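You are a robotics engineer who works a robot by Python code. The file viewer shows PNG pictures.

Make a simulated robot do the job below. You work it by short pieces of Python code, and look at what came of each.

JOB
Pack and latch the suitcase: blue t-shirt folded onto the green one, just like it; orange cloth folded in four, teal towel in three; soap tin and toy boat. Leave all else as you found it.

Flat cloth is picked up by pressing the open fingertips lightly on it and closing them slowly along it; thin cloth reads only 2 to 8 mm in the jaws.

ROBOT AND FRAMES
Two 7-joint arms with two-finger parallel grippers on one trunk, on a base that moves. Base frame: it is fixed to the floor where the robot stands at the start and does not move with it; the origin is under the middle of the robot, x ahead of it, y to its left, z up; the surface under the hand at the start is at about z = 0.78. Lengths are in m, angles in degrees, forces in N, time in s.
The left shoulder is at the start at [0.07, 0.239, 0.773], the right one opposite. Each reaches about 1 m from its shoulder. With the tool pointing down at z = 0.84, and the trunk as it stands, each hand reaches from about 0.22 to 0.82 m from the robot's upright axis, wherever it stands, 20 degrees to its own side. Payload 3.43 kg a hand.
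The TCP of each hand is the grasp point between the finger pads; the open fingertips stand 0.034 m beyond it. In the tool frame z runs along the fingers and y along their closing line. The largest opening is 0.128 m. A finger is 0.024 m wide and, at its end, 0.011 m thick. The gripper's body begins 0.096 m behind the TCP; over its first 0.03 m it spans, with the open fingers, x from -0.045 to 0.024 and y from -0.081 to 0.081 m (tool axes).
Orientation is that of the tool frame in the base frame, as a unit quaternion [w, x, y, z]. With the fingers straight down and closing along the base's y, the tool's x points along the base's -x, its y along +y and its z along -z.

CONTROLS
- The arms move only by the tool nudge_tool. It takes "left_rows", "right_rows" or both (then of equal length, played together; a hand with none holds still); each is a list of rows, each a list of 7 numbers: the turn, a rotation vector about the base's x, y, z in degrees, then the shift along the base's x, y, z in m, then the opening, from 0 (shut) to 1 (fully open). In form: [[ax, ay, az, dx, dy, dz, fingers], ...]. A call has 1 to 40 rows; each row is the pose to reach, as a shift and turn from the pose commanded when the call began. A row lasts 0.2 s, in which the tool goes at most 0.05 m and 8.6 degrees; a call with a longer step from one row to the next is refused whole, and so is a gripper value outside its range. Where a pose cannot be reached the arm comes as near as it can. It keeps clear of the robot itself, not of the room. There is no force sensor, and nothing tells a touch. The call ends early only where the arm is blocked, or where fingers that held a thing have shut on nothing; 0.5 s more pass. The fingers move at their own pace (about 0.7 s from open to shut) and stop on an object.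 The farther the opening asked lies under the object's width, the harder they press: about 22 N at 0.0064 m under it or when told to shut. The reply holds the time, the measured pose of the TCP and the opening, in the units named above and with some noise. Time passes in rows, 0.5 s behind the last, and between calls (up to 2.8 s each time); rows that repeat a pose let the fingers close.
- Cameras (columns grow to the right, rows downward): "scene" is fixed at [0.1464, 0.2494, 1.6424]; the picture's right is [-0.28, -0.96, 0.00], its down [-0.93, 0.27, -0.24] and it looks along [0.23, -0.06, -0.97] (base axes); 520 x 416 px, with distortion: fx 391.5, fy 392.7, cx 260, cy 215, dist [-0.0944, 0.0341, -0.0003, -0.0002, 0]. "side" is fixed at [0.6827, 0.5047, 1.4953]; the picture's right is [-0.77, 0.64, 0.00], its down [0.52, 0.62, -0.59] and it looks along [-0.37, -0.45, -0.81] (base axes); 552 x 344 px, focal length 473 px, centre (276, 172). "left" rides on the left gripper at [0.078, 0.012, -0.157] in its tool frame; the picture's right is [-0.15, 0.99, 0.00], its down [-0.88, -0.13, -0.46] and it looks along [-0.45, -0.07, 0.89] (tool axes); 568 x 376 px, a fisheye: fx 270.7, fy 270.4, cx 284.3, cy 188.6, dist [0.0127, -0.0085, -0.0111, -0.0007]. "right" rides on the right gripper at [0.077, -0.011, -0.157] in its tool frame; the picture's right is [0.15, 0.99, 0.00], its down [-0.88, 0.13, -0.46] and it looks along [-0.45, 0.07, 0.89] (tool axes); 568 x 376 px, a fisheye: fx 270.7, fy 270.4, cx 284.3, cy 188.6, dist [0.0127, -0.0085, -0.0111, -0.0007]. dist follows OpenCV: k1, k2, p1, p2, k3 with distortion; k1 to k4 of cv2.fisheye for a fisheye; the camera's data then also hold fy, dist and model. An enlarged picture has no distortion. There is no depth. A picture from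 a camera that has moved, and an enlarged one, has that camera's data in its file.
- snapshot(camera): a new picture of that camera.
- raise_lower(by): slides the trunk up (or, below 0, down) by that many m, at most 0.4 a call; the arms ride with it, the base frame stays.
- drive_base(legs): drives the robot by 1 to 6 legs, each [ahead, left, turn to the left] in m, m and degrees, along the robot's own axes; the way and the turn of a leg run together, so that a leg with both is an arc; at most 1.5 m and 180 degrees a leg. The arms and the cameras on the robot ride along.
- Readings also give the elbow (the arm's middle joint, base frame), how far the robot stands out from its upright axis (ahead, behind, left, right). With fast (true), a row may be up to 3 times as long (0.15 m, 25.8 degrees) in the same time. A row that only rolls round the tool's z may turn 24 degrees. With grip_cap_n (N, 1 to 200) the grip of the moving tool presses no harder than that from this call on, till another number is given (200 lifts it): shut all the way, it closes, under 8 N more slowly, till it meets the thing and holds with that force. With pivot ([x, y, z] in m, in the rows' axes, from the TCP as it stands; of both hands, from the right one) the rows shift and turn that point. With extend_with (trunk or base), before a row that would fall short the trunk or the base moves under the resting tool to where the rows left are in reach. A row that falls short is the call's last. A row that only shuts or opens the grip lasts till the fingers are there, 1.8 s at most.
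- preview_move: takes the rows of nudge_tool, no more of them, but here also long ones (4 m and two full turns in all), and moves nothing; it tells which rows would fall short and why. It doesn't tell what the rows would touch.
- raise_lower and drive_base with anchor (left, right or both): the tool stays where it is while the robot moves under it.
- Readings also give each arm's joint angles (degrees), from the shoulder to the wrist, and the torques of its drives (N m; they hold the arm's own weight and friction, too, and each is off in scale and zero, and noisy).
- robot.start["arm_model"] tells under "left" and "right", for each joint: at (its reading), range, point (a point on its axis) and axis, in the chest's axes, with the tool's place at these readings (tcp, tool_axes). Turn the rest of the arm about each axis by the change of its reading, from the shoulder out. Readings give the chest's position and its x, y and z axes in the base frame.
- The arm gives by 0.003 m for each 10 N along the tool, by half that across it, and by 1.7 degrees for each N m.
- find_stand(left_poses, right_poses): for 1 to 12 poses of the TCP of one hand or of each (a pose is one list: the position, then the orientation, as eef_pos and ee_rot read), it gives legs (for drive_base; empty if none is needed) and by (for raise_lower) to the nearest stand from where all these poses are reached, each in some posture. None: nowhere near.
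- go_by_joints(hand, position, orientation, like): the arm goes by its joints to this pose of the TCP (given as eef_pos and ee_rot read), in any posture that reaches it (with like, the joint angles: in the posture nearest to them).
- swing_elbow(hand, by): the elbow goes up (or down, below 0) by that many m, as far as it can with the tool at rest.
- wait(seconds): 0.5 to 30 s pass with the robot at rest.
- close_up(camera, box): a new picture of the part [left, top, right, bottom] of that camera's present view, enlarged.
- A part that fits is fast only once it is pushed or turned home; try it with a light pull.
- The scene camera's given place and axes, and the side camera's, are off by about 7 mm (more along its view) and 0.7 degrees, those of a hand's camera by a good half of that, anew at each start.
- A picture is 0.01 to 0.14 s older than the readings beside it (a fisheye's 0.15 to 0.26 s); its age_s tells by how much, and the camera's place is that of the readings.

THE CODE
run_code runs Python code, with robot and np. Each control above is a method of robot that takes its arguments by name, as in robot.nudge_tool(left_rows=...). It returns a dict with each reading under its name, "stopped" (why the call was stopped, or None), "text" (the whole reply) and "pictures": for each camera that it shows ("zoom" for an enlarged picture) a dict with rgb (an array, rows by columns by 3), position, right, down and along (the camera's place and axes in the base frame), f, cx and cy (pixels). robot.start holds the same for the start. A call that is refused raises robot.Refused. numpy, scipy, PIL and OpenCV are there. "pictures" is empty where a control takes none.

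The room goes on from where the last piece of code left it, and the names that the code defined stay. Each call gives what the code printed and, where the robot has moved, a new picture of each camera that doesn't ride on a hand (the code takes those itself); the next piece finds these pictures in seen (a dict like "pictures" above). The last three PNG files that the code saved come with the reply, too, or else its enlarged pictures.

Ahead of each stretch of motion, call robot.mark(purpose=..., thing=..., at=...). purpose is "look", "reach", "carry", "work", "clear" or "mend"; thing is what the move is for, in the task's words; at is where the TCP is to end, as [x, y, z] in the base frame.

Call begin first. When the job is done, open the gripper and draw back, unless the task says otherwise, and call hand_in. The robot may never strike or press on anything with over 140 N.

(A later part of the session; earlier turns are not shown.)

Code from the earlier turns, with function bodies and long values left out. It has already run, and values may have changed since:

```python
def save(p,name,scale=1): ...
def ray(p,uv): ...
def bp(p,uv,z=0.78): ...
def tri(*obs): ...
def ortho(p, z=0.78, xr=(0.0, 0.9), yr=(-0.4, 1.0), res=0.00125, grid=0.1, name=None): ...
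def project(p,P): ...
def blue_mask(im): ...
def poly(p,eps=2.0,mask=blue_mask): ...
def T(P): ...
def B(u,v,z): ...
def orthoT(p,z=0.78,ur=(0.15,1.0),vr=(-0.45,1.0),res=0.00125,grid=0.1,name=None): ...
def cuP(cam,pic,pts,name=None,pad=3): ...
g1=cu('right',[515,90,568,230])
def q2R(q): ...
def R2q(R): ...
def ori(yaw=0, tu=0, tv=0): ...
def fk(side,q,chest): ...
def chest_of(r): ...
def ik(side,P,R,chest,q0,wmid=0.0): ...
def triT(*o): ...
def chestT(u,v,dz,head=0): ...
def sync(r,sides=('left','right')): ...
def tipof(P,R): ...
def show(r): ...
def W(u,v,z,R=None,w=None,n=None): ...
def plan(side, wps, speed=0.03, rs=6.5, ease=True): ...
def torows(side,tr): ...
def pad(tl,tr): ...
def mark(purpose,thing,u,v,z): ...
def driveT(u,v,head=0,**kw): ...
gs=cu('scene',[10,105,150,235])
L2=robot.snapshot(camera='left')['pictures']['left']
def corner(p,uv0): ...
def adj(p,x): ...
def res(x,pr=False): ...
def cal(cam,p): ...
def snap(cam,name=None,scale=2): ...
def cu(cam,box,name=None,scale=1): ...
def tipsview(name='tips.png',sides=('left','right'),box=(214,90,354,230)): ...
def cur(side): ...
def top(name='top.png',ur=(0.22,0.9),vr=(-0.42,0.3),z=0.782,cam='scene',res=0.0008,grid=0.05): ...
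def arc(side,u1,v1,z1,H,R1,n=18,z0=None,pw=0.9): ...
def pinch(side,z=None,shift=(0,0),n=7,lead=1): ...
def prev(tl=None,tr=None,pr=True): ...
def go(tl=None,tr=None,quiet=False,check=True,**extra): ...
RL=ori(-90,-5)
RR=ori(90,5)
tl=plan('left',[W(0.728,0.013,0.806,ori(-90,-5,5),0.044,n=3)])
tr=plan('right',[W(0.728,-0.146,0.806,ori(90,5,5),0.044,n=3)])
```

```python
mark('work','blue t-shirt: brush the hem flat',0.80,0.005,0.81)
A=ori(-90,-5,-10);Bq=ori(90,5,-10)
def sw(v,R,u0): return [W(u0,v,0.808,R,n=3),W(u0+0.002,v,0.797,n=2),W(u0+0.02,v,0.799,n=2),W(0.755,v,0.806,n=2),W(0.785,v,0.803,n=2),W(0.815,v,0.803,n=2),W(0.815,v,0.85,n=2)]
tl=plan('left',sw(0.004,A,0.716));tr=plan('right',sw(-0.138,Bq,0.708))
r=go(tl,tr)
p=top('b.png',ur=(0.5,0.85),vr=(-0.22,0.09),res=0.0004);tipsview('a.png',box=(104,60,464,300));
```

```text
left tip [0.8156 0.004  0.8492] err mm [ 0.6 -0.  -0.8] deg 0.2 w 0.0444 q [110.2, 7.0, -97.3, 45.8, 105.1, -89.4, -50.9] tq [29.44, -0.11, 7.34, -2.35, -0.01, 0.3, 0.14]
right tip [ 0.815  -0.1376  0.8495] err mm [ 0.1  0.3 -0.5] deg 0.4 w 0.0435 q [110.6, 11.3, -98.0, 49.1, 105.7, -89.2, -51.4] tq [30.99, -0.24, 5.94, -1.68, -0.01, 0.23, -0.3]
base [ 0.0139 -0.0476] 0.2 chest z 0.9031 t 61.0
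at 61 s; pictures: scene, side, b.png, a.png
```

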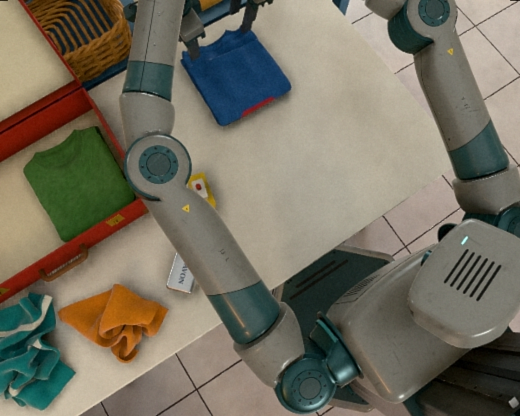

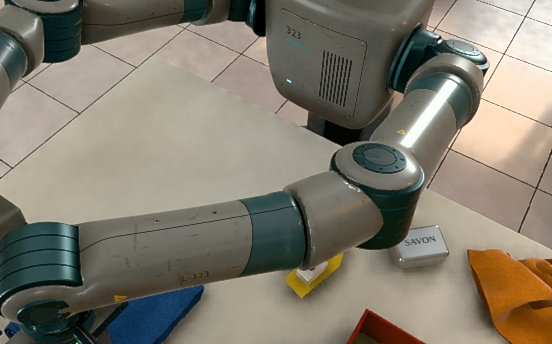

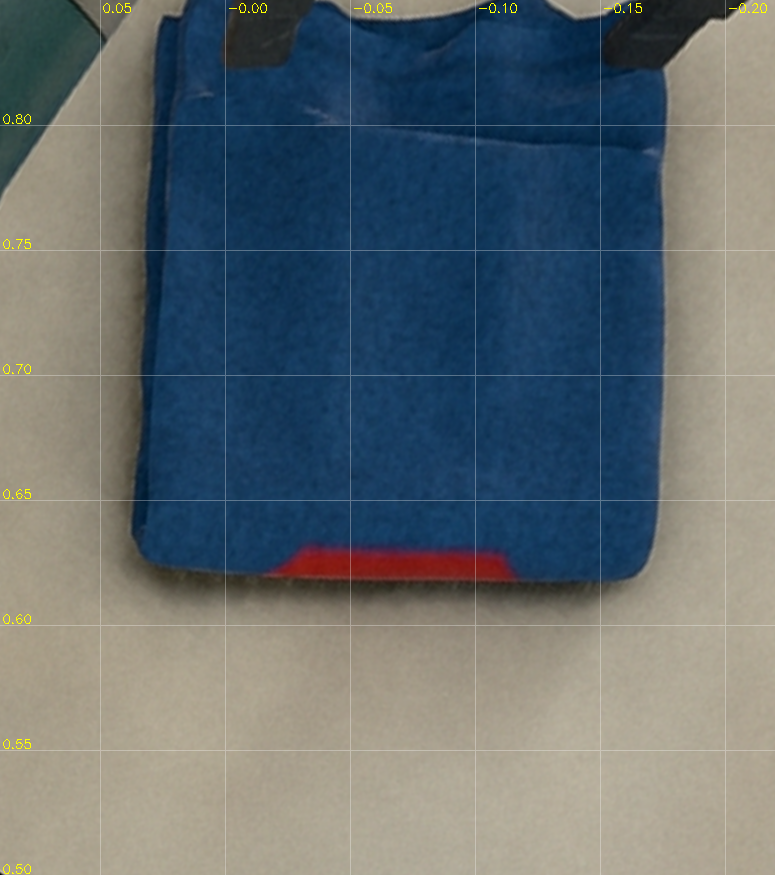

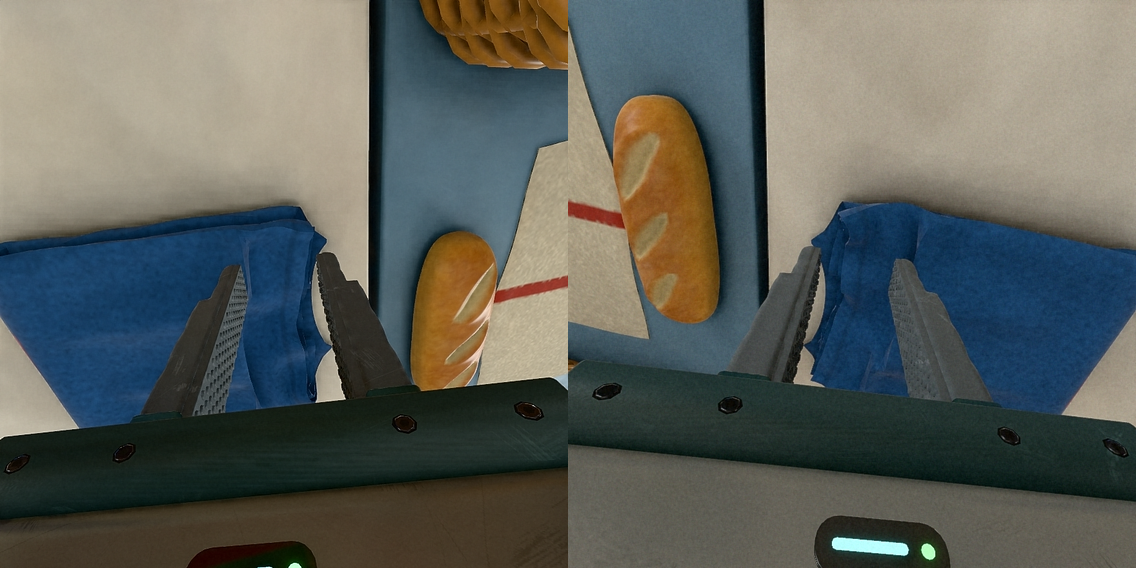

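```python
mark('reach','blue t-shirt: press on the middle to turn it',0.735,-0.068,0.792)
tl=plan('left',[W(0.78,0.09,0.885,n=4),W(0.68,0.16,0.88,ori(-90,-5),0.04,n=7)])
tr=plan('right',[W(0.79,-0.125,0.865,ori(112,2,-5),0.07,n=3),W(0.737,-0.068,0.83,ori(180),0.125,n=9),W(0.735,-0.068,0.792,n=4)])
r=go(tl,tr)
p=top('b.png',ur=(0.5,0.9),vr=(-0.25,0.12),res=0.0005);snap('right','a.png');
```

```text
left tip [0.6801 0.1615 0.8794] err mm [ 0.3  1.5 -0.6] deg 0.3 w 0.0414 q [116.8, 32.4, -97.2, 76.8, 113.9, -98.7, -44.4] tq [25.85, -4.56, 9.57, -3.1, 0.3, 0.05, 0.13]
right tip [ 0.7342 -0.067   0.7925] err mm [-0.7  1.2  0.5] deg 0.5 w 0.1245 q [105.4, 6.9, -92.7, 57.9, 103.2, -97.6, -128.1] tq [30.45, 1.69, 7.01, -1.65, -0.04, -0.13, -0.2]
base [ 0.0139 -0.0476] 0.2 chest z 0.9025 t 65.6
at 66 s; pictures: scene, side, b.png, a.png
```

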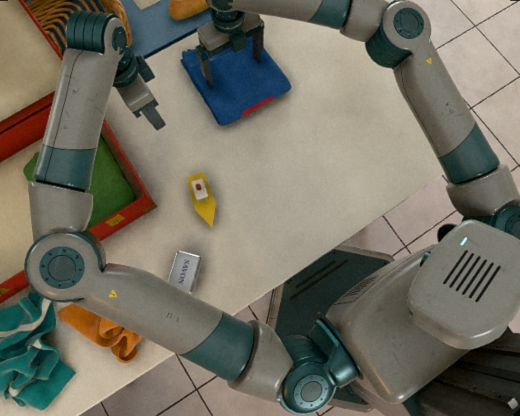

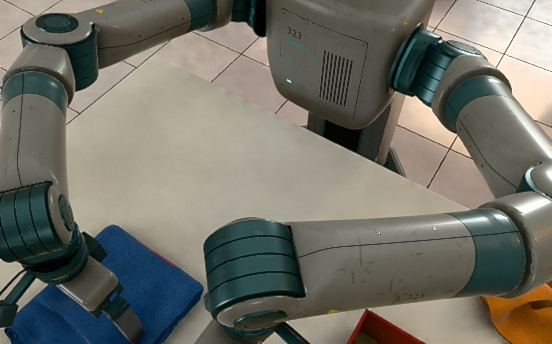

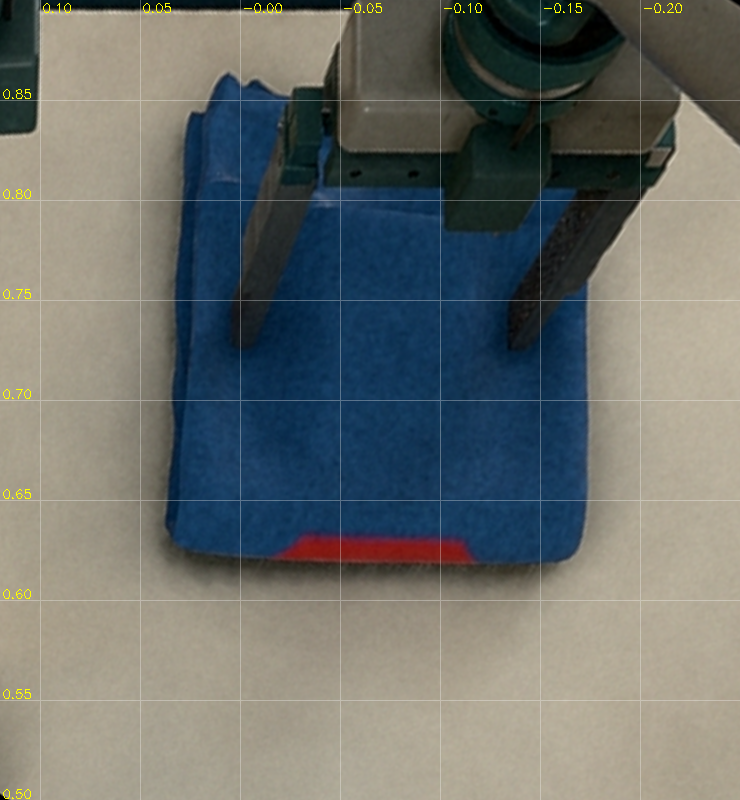

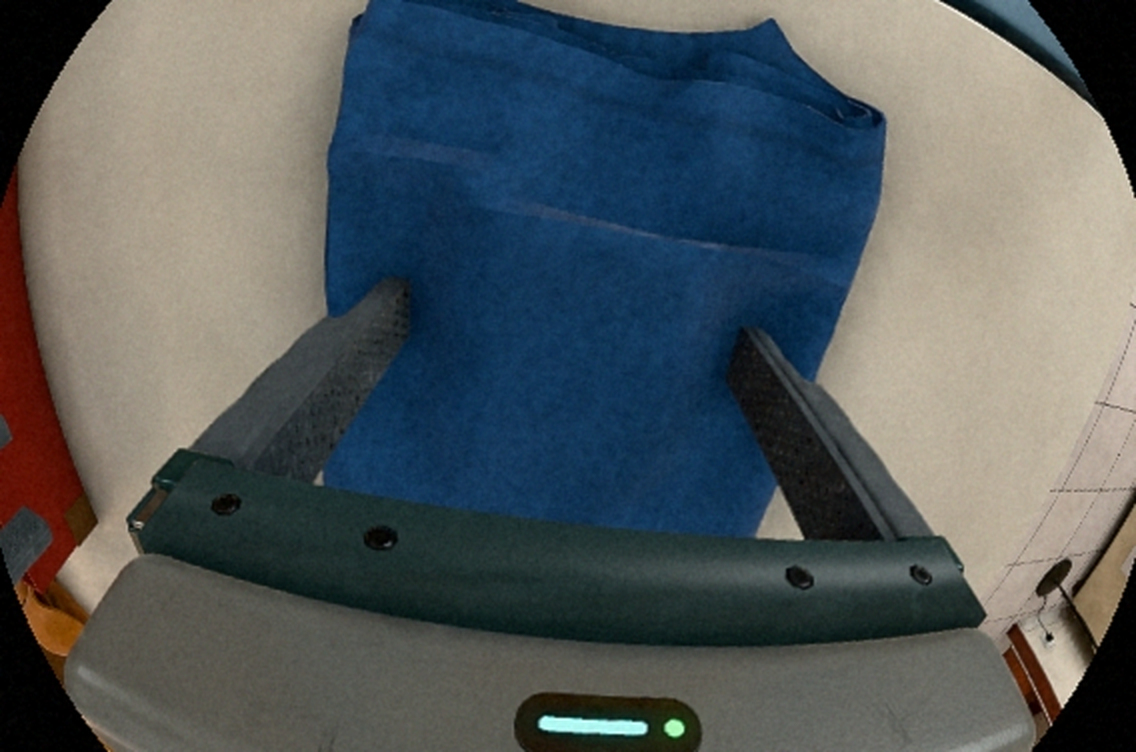

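```python
mark('work','blue t-shirt: turn the packet half round',0.55,-0.068,0.7905)
tr=plan('right',[W(0.72,-0.068,0.7905,ori(175),n=2),W(0.66,-0.068,0.7905,ori(130),n=8)])
r=go(None,tr)
p=top('b.png',ur=(0.45,0.9),vr=(-0.28,0.15),res=0.0006);snap('right','a.png');
```

```text
left tip [0.6802 0.1602 0.8796] err mm [ 0.3  0.1 -0.4] deg 0.3 w 0.0414 q [116.7, 32.3, -97.1, 76.7, 113.9, -98.7, -44.3] tq [24.97, -4.31, 9.35, -3.0, 0.18, 0.14, 0.09]
right tip [ 0.659  -0.0677  0.7909] err mm [-0.9  0.4  0.4] deg 0.5 w 0.1245 q [109.7, 13.8, -96.5, 79.4, 108.9, -92.0, -64.8] tq [25.67, 0.82, 8.54, -2.27, 0.1, 0.0, -0.12]
base [ 0.0139 -0.0476] 0.2 chest z 0.9026 t 68.2
at 68 s; pictures: scene, side, b.png, a.png
```

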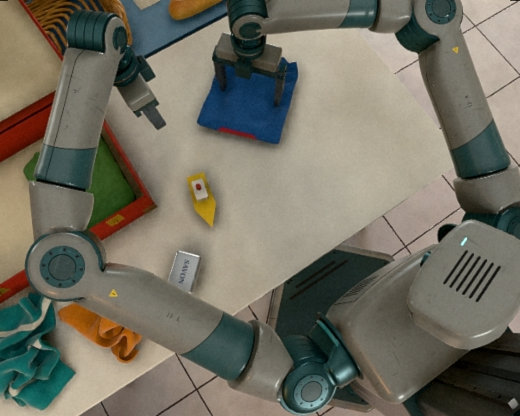

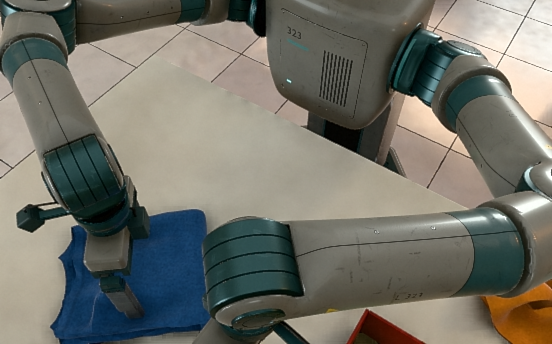

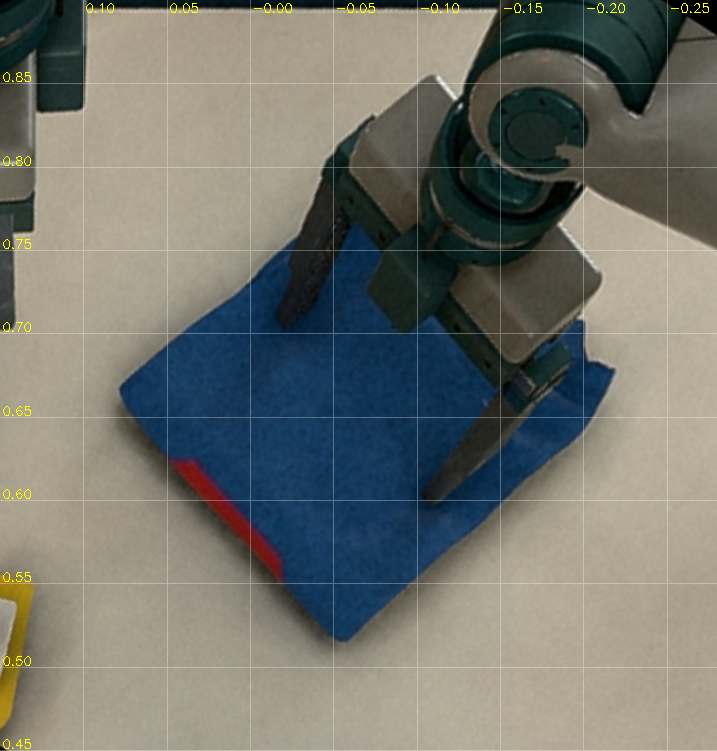

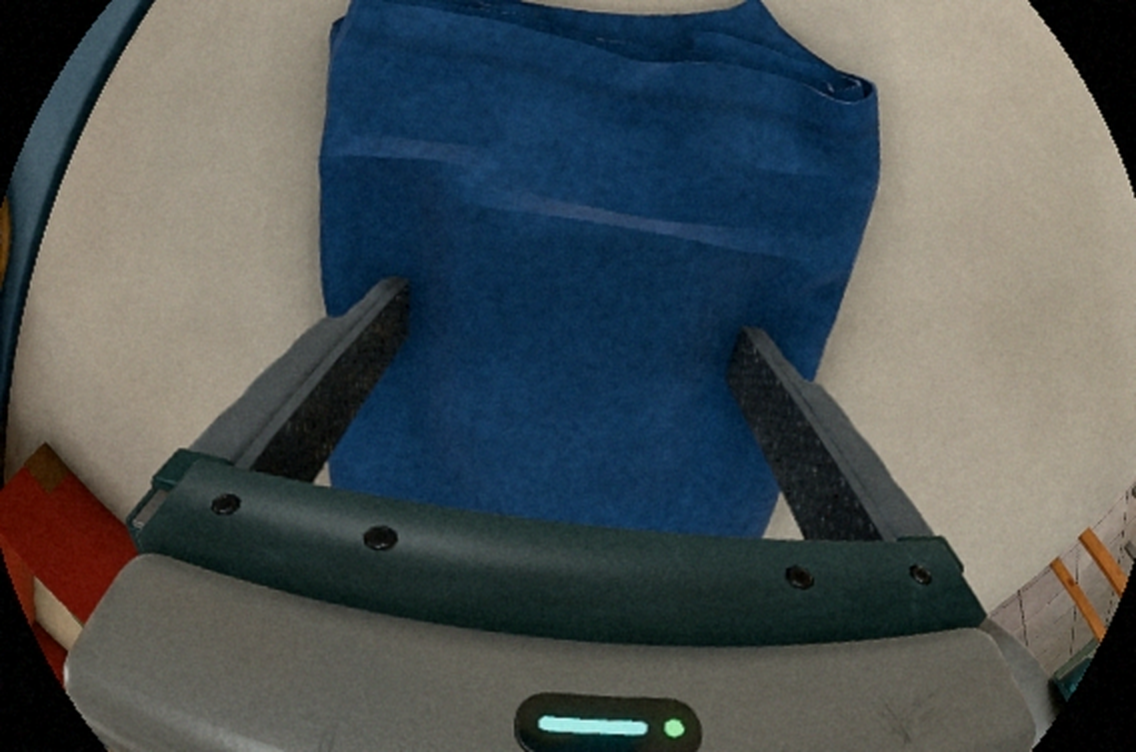

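```python
tr=plan('right',[W(0.60,-0.068,0.7905,ori(66),n=9),W(0.56,-0.068,0.7905,ori(1.5),n=9),W(0.56,-0.068,0.835,n=3),W(0.63,-0.13,0.86,ori(48,3),0.07,n=6),W(0.665,-0.148,0.845,ori(90,5),0.04,n=6)])
tl=plan('left',[W(0.68,0.16,0.88,n=25),W(0.665,0.02,0.845,n=8)])
r=go(tl,tr)
p=top('b.png',ur=(0.4,0.75),vr=(-0.25,0.12),res=0.0005);snap('right','a.png');snap('left','c.png');
```

```text
left tip [0.6644 0.0205 0.8447] err mm [-0.4  0.4 -0.3] deg 0.3 w 0.0414 q [113.7, 20.8, -95.9, 79.5, 113.9, -92.5, -31.1] tq [26.41, -1.84, 9.9, -3.31, 0.14, 0.11, 0.05]
right tip [ 0.6639 -0.1483  0.8455] err mm [-0.9 -0.4  0.5] deg 0.7 w 0.0402 q [114.2, 24.3, -96.4, 81.3, 114.0, -92.8, -32.1] tq [26.79, -1.51, 8.43, -2.76, 0.08, -0.01, -0.21]
base [ 0.0139 -0.0476] 0.2 chest z 0.9032 t 76.3
at 76 s; pictures: scene, side, b.png, a.png, c.png
```

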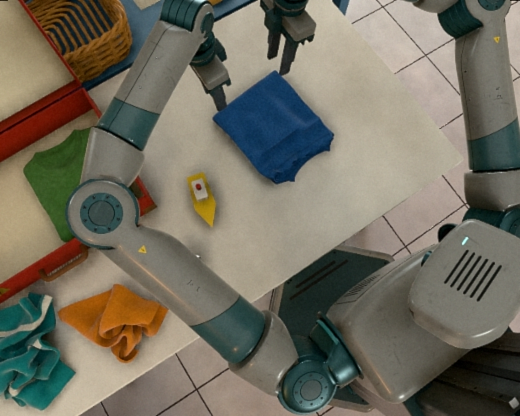

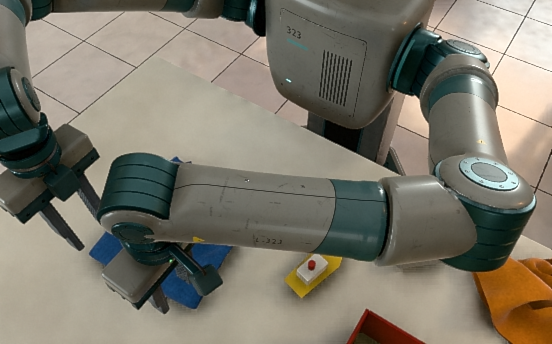

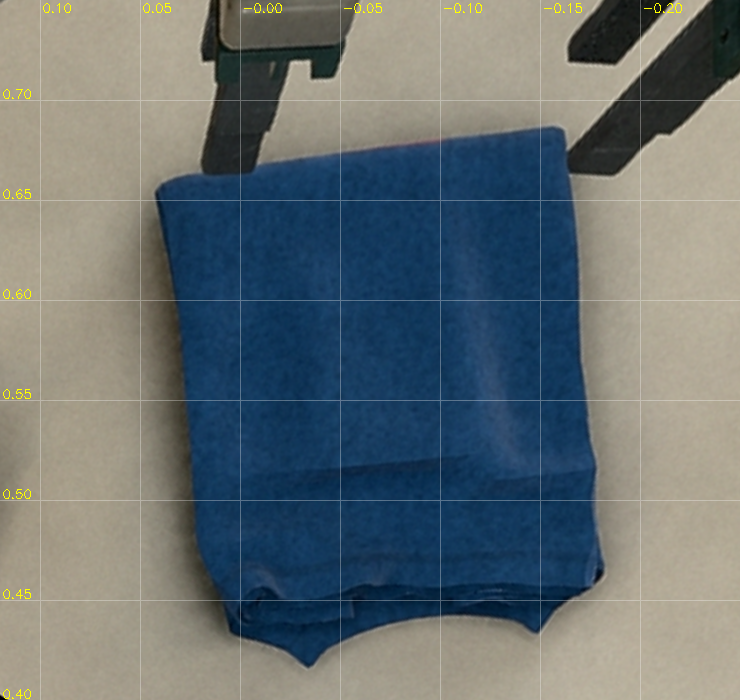

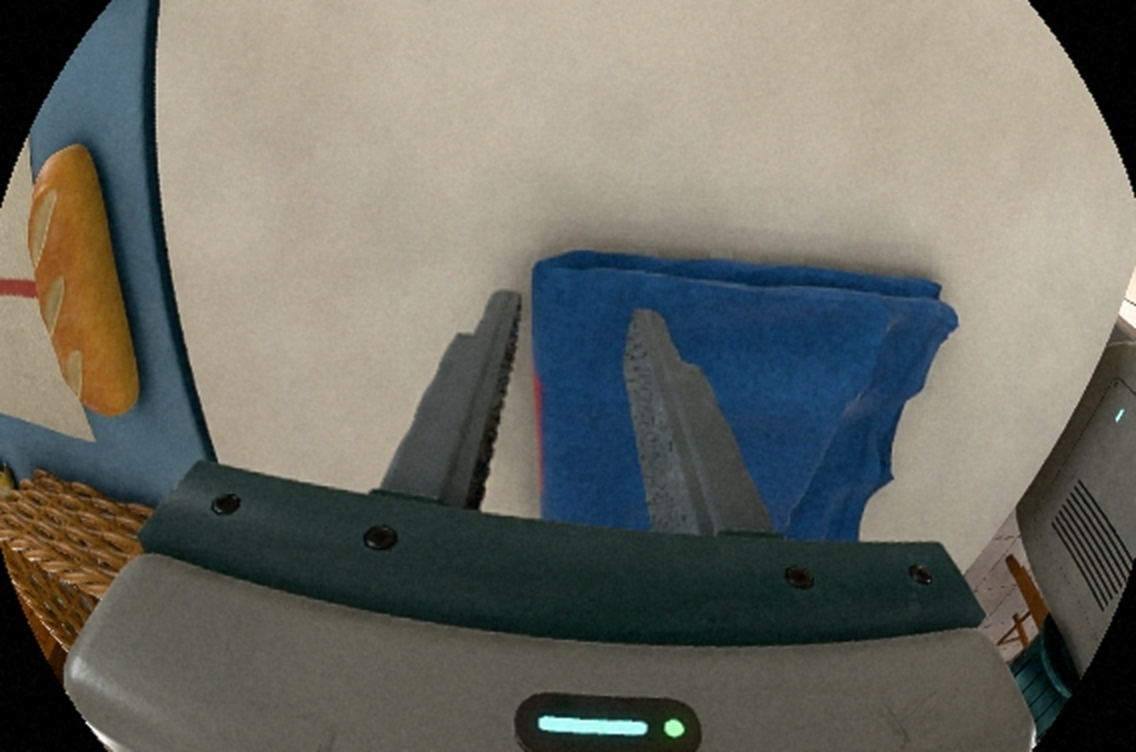

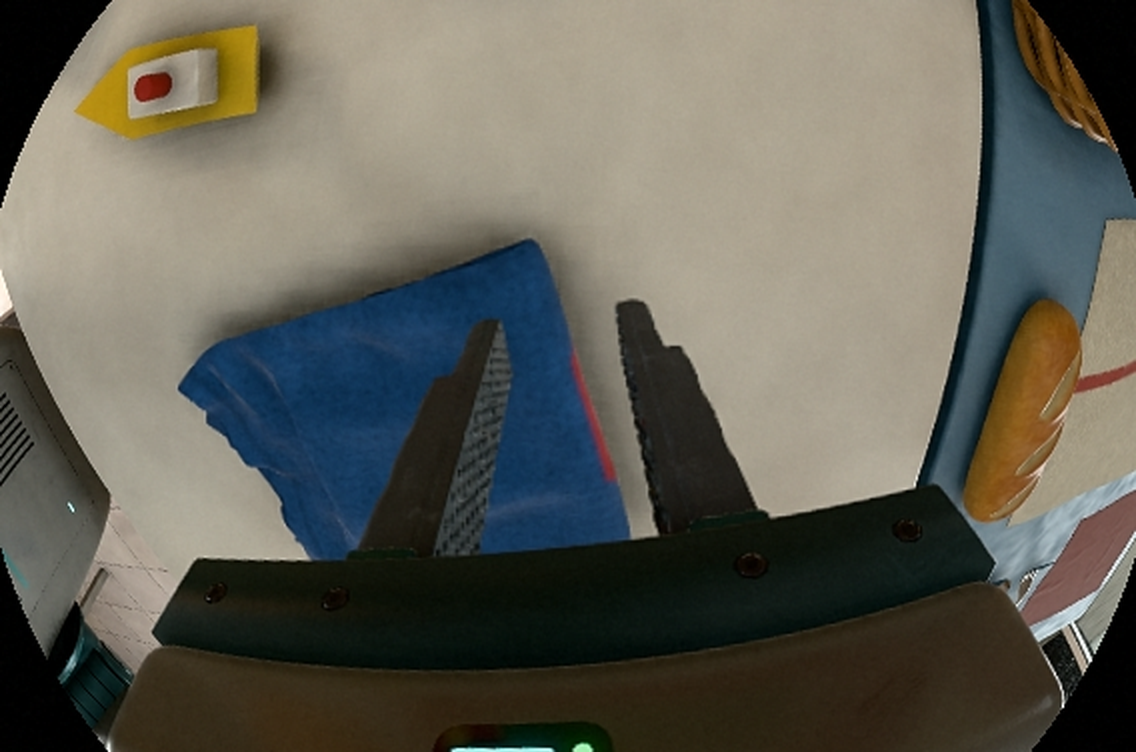

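```python
Lp=snap('left');Rp=snap('right')
print('L edge',[T(bp(Lp,np.array(q)/2,0.789)) for q in [(535,240),(550,275),(575,345),(612,470)]])
print('R edge',[T(bp(Rp,np.array(q)/2,0.789)) for q in [(533,268),(532,310),(534,380),(541,500),(580,251)]])
```

```text
L edge [array([0.6542, 0.0452, 0.789 ]), array([0.6582, 0.0275, 0.789 ]), array([ 0.6646, -0.0106,  0.789 ]), array([ 0.6747, -0.0947,  0.789 ])]
R edge [array([ 0.6827, -0.1508,  0.789 ]), array([ 0.6809, -0.1292,  0.789 ]), array([ 0.6759, -0.0895,  0.789 ]), array([ 0.6631, -0.0028,  0.789 ]), array([ 0.6623, -0.1621,  0.789 ])]
at 76 s; pictures: none, as the robot has not moved
```

```python
RL=ori(-90+7.5,-5,6);RR=ori(90+7.5,5,6)
mark('reach','folded blue t-shirt: corners of the folded edge',0.646,0.021,0.786)
tl=plan('left',[W(0.647,0.021,0.812,RL,0.038,n=3),W(0.646,0.021,0.786,n=3)])
tr=plan('right',[W(0.670,-0.140,0.812,RR,0.038,n=3),W(0.669,-0.140,0.786,n=3)])
r=go(tl,tr)
tipsview('a.png')
r=go(pinch('left',0.7855,(-0.008,-0.001)),pinch('right',0.7855,(-0.008,-0.001)))
tipsview('b.png');
```

```text
left tip [0.6458 0.0221 0.7869] err mm [-0.1  0.9  0.9] deg 0.4 w 0.0384 q [109.6, 21.5, -98.2, 82.0, 115.6, -90.6, -23.5] tq [24.81, -0.98, 8.99, -2.5, 0.03, 0.08, -0.01]
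right tip [ 0.6682 -0.1404  0.7874] err mm [-0.7 -0.6  1.3] deg 0.7 w 0.0372 q [108.2, 22.4, -97.0, 77.6, 114.4, -92.7, -42.0] tq [26.72, -1.23, 8.6, -0.74, 0.09, 0.08, -0.14]
base [ 0.0139 -0.0476] 0.2 chest z 0.9034 t 77.9
left tip [0.6383 0.0205 0.7875] err mm [0.6 0.5 2. ] deg 0.4 w 0.0087 q [109.7, 21.9, -97.9, 83.3, 115.9, -90.4, -22.3] tq [24.03, -1.82, 8.26, -1.9, 0.36, -0.13, 0.11]
right tip [ 0.66   -0.1416  0.7877] err mm [-0.9 -0.7  2.2] deg 0.6 w 0.009 q [108.3, 23.2, -96.7, 79.6, 114.3, -92.6, -40.9] tq [25.52, -0.26, 7.38, -2.64, -0.05, -0.41, -0.24]
base [ 0.0139 -0.0476] 0.2 chest z 0.9033 t 85.6
at 87 s; pictures: scene, side, a.png, b.png
```

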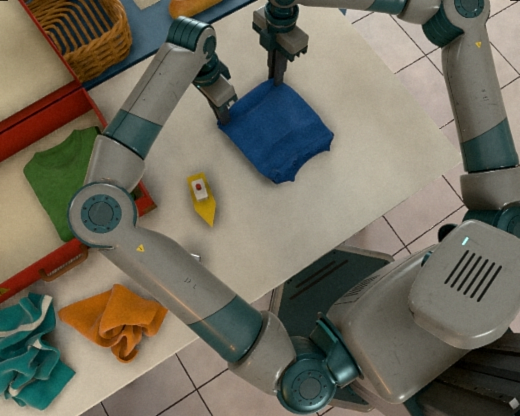

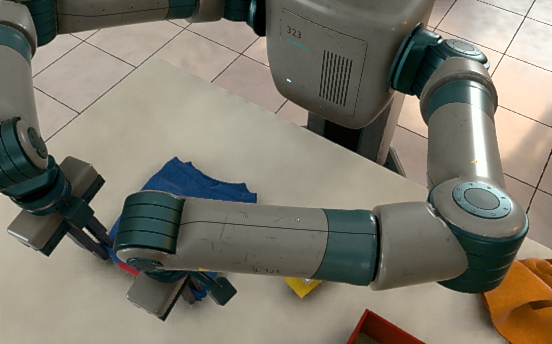

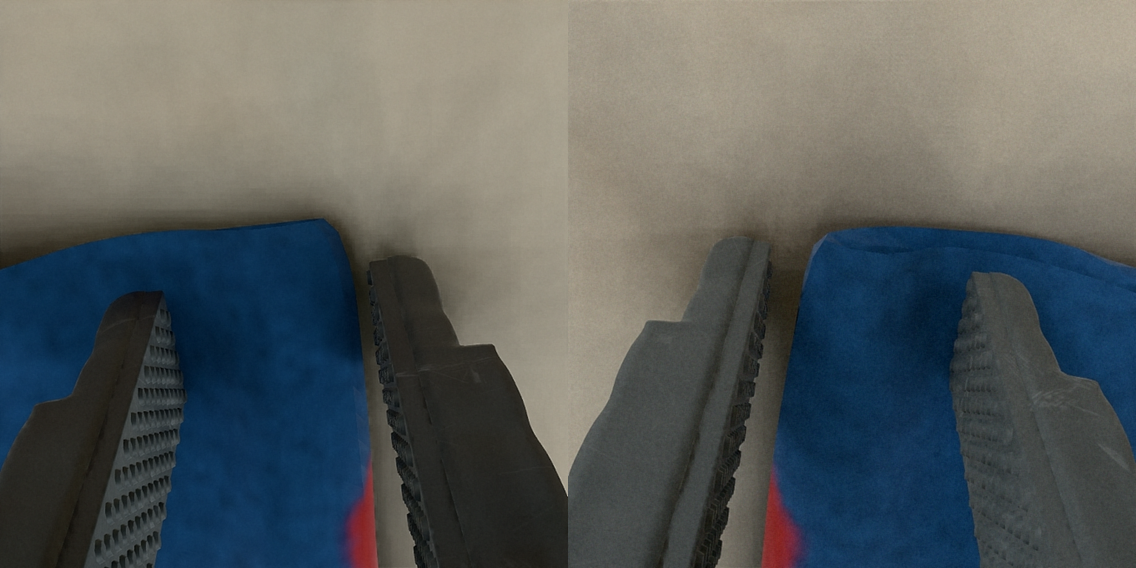

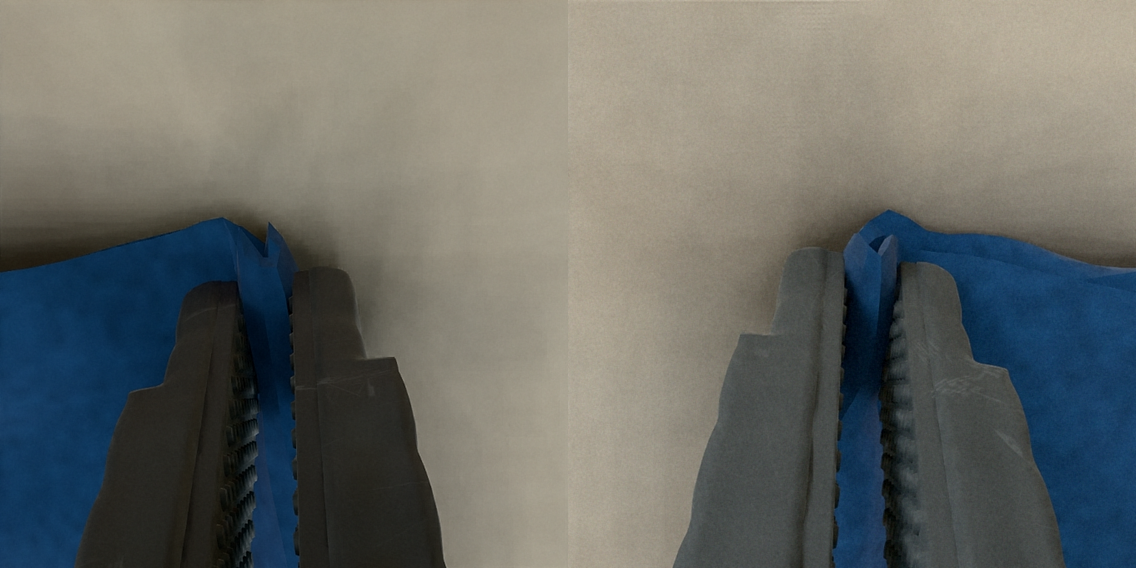

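```python
mark('carry','folded blue t-shirt',0.575,0.39,0.83)
RL=ori(-90,-5,-15);RR=ori(90,5,-15)
tl=plan('left',[W(0.625,0.021,0.82,n=3),W(0.56,0.028,0.95,ori(-87,-5,-8),n=6),W(0.53,0.032,1.04,RL,n=6)])
tr=plan('right',[W(0.645,-0.141,0.82,n=3),W(0.568,-0.1355,0.95,ori(93,5,-8),n=6),W(0.53,-0.132,1.04,RR,n=6)])
r=go(tl,tr)
snap('left','a.png');snap('right','b.png');d=cu('side',[0,60,300,344],'c.png',2)
```

```text
left tip [0.5302 0.0328 1.0398] err mm [ 0.3  0.9 -0.1] deg 0.3 w 0.0081 q [135.4, 27.3, -87.7, 96.4, 120.7, -97.7, -15.6] tq [18.85, -3.01, 7.82, -5.73, -0.13, 0.04, 0.04]
right tip [ 0.5296 -0.132   1.0399] err mm [-0.3 -0.  -0. ] deg 0.5 w 0.0084 q [135.5, 27.6, -87.8, 96.7, 120.7, -97.6, -15.2] tq [19.4, -2.2, 6.96, -5.35, -0.29, 0.12, -0.15]
base [ 0.0139 -0.0476] 0.2 chest z 0.9025 t 90.4
at 92 s; pictures: scene, side, a.png, b.png, c.png
```

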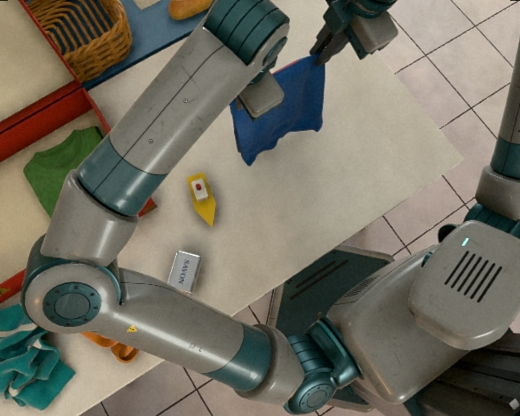

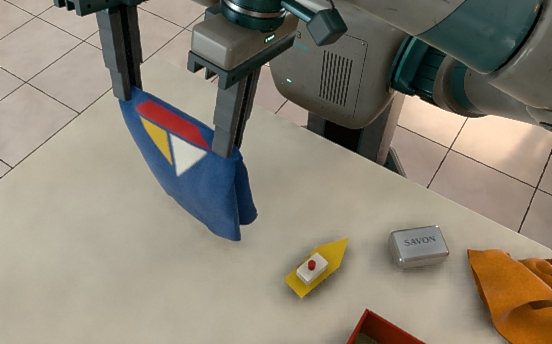

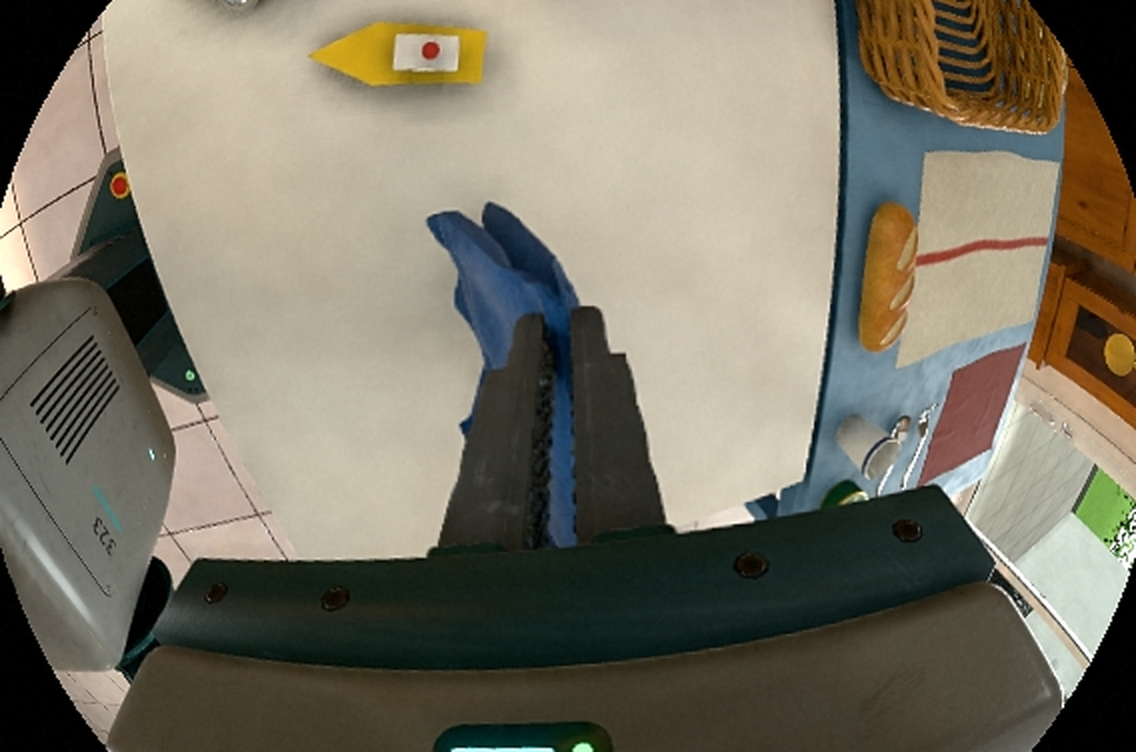

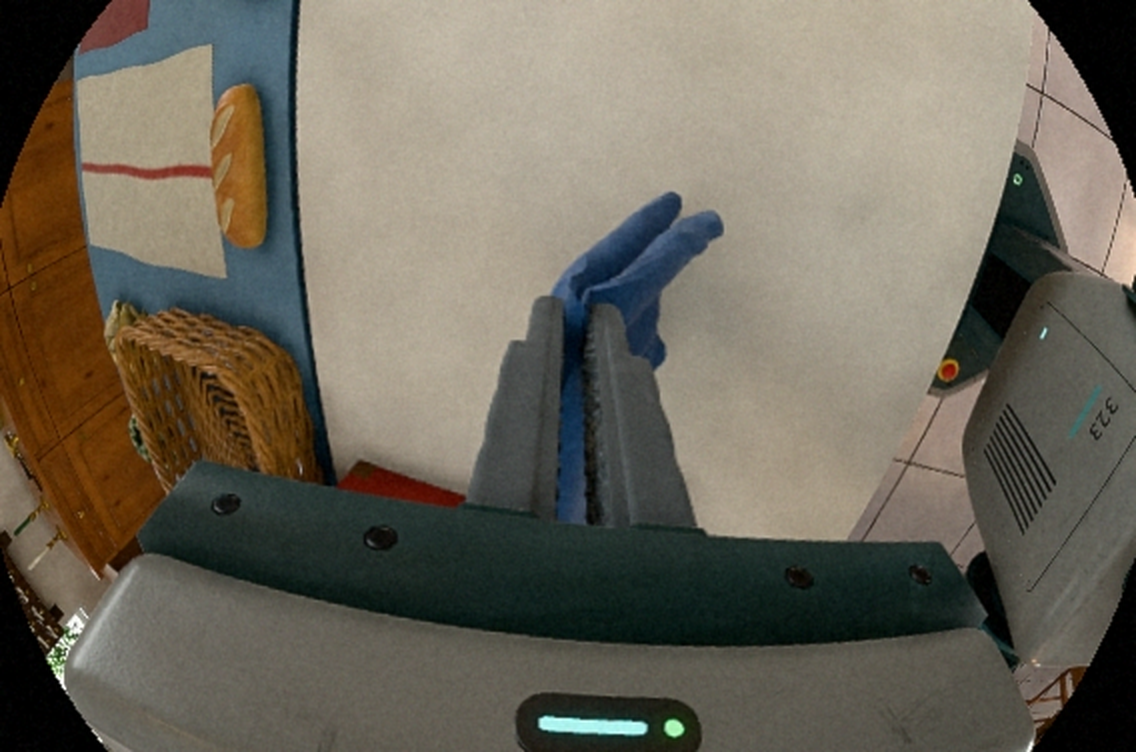

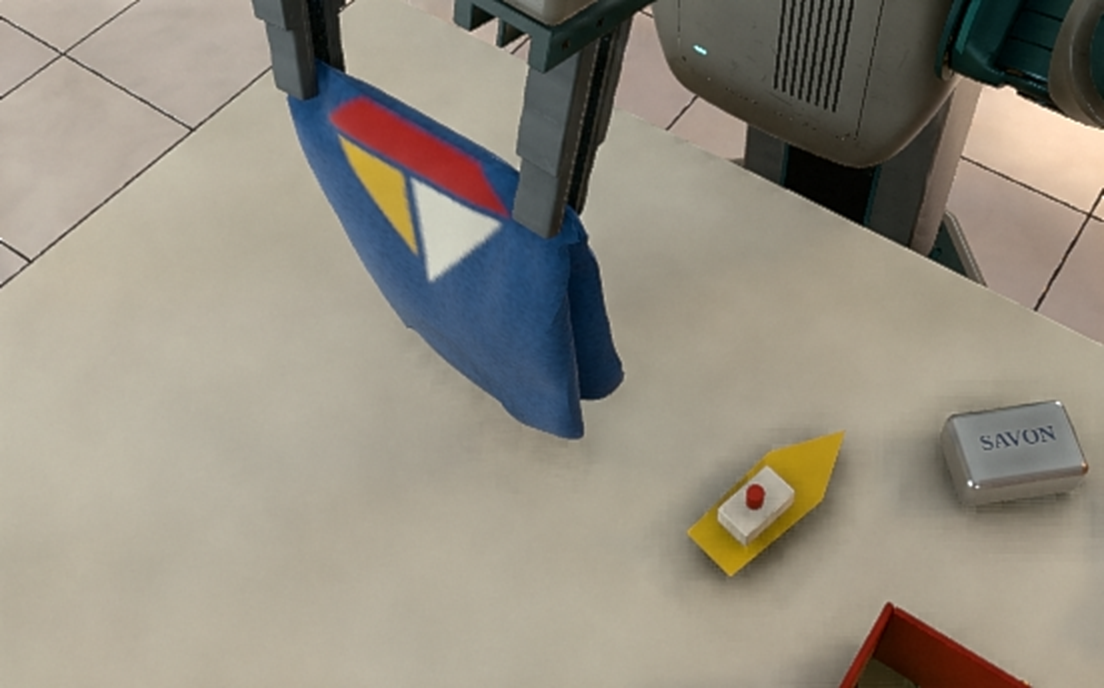

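```python
Lp=snap('left');Rp=snap('right');sc=cu('scene',[215,40,345,180],'a.png',2)
print('collar-half corner',triT((Lp,(490/2,203/2)),(d,(582/2,436/2))))
print('hem-half corner',triT((Lp,(430/2,218/2)),(d,(620/2,380/2))))
gsc=cal('scene',gs);L2c=cal('left',L2);g1c=cal('right',g1)
uvL=project(gs,B(0.796,0.454,0.805))[0];uvR=project(gs,B(0.797,0.350,0.805))[0]
print('green collar L',triT((gsc,uvL),(L2c,(1003/2,477/2)),(g1c,(856/2,1078/2))))
gg=cu('scene',[10,105,160,255]);orthoT(gg,z=0.80,ur=(0.5,0.9),vr=(0.22,0.6),res=0.0005,grid=0.05,name='b.png');
```

```text
collar-half corner (array([0.5333, 0.0437, 0.8219]), [0.0003, 0.0003])
hem-half corner (array([0.4886, 0.0435, 0.8299]), [0.0003, 0.0003])
green collar L (array([0.8049, 0.4401, 0.7978]), [0.0003, 0.001, 0.0008])
at 92 s; pictures: a.png, b.png
```

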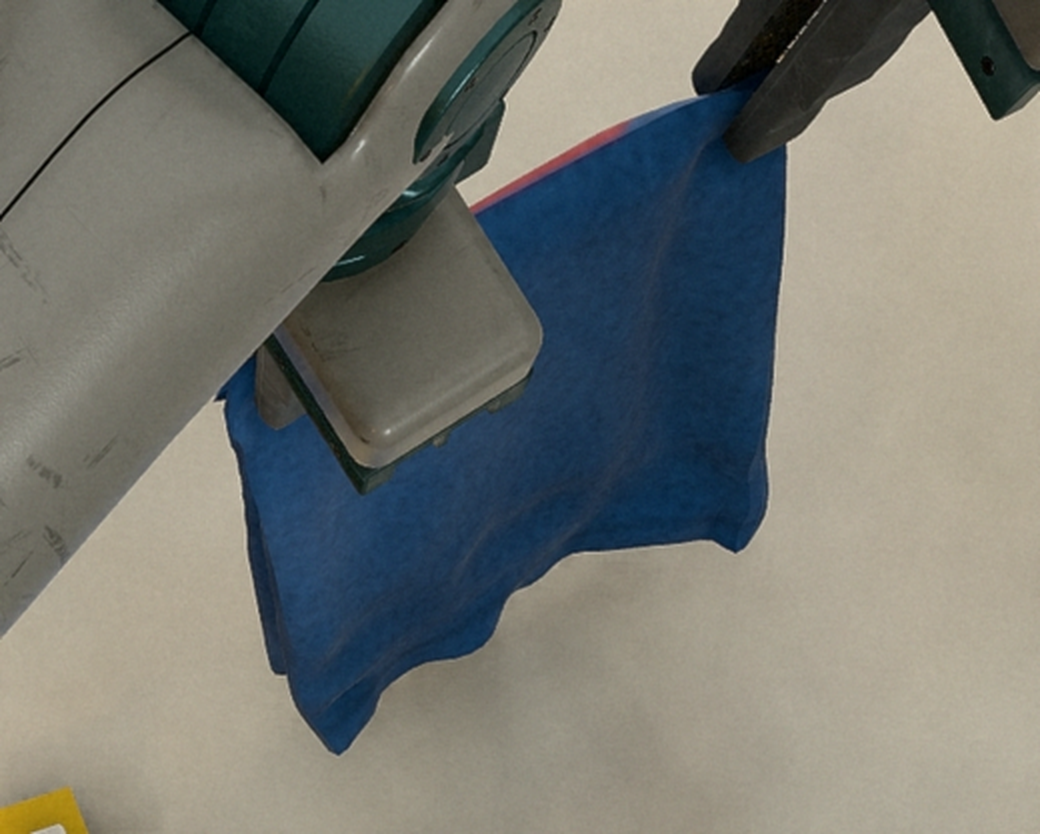

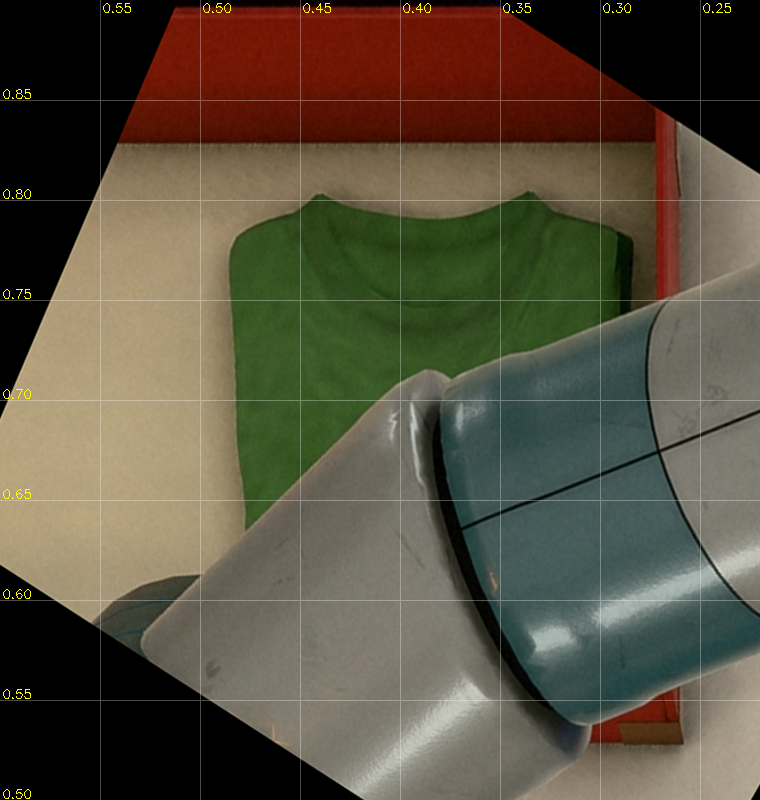

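```python
mark('carry','folded blue t-shirt to the green one',0.58,0.466,0.83)
r=robot.raise_lower(by=0.105);sync(r)
r=driveT(0.035,0.386)
Lp=snap('left','a.png');Rp=snap('right','b.png')
```

```text
left tip [0.5511 0.4699 1.145 ] err mm [0. 0. 0.] deg 0.0 w 0.0081 q [135.5, 27.2, -87.8, 96.5, 120.6, -97.8, -15.6] tq [18.26, -2.42, 7.61, -5.7, -0.19, 0.18, 0.07]
right tip [0.5497 0.3048 1.145 ] err mm [0. 0. 0.] deg 0.0 w 0.0084 q [136.1, 27.7, -88.6, 96.8, 121.2, -97.1, -15.5] tq [19.21, -2.29, 6.37, -5.6, -0.23, -0.1, -0.24]
base [0.0339 0.388 ] -0.1 chest z 1.0074 t 97.0
at 97 s; pictures: scene, side, a.png, b.png
```

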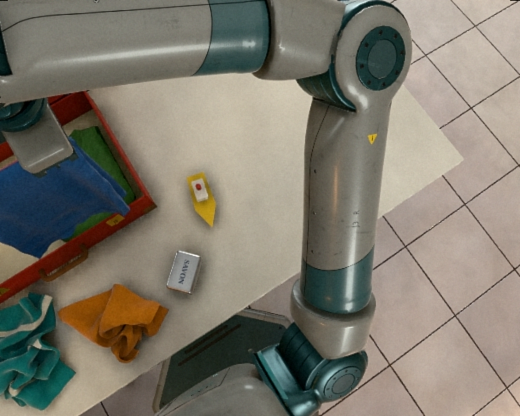

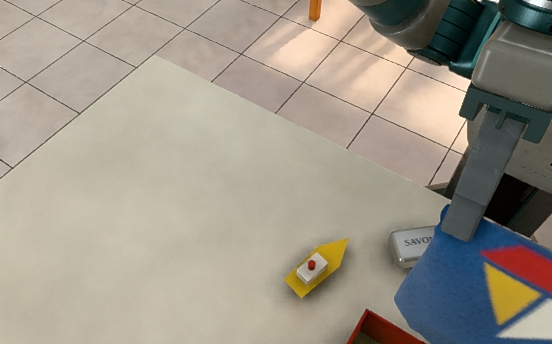

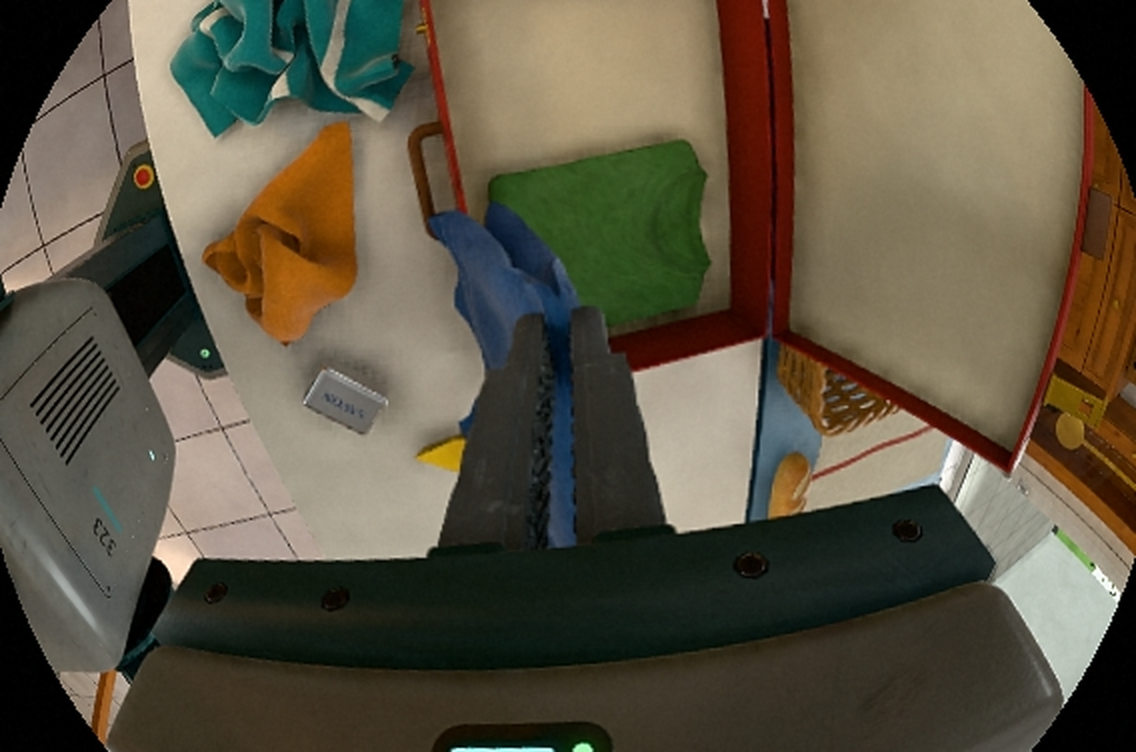

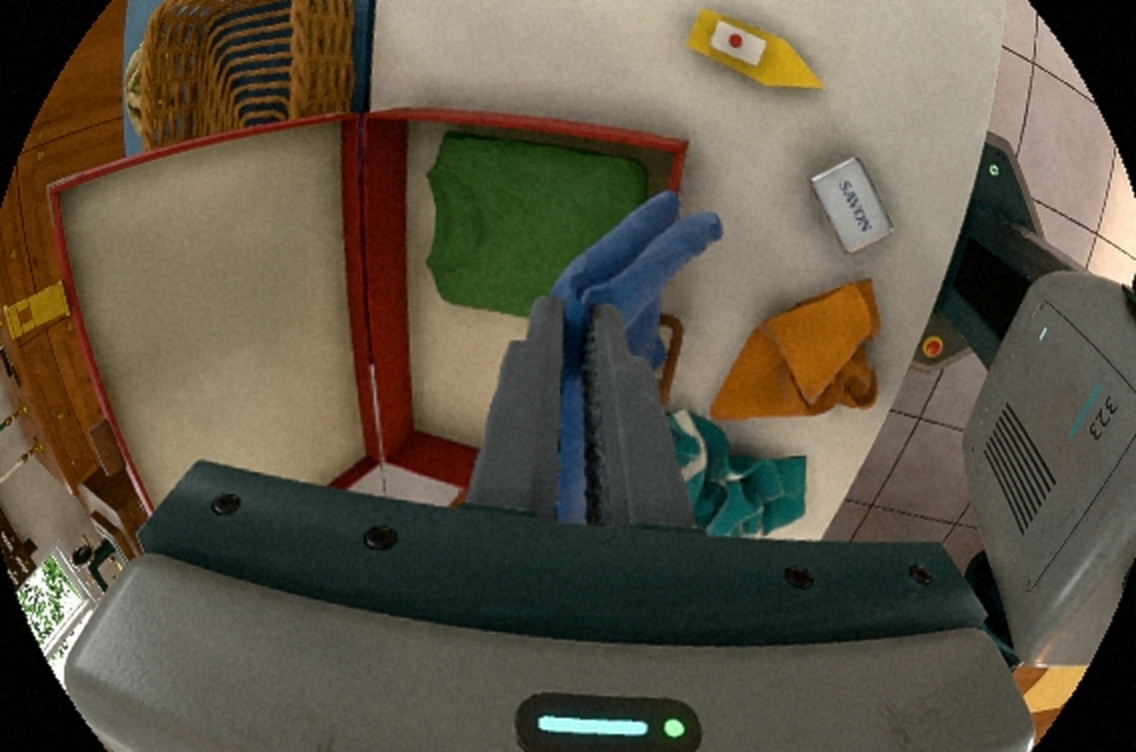

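```python
Lc=snap('left');Rc=snap('right')
h=lambda a,b:(a/2-0.25,b/2-0.25)
print('lid top right corner',triT((Lc,h(1010,470)),(Rc,h(50,187))))
print('hinge right',triT((Lc,h(772,338)),(Rc,h(362,114))))
print('green collar L',triT((Lc,h(707,177)),(Rc,h(427,262))),'R',triT((Lc,h(710,265)),(Rc,h(427,173))))
print('rim FR',T(bp(Rc,h(688,141),0.872)),'front wall',[T(bp(Lc,h(*q),0.872)) for q in [(461,200),(440,100),(424,10)]])
print('green near', T(bp(Lc,h(489,185),0.797)),T(bp(Rc,h(648,170),0.797)))
a=cu('right',[0,110,70,200],'a.png',1)
b=cu('left',[500,40,568,240],'b.png',1)
orthoT(Lc,0.80,(0.2,0.9),(0.2,0.85),0.0008,0.05,'c.png');
```

```text
lid top right corner (array([0.9247, 0.2618, 1.1636]), [0.0017, 0.0017])
hinge right (array([0.8517, 0.2624, 0.8612]), [0.0002, 0.0002])
green collar L (array([0.8099, 0.4414, 0.7884]), [0.0016, 0.0016]) R (array([0.8124, 0.3346, 0.7865]), [0.0023, 0.0023])
rim FR [0.5352 0.2523 0.872 ] front wall [array([0.5367, 0.477 , 0.872 ]), array([0.5347, 0.5621, 0.872 ]), array([0.5339, 0.6381, 0.872 ])]
green near [0.5696 0.4714 0.797 ] [0.5719 0.2947 0.797 ]
at 97 s; pictures: a.png, b.png, c.png
```

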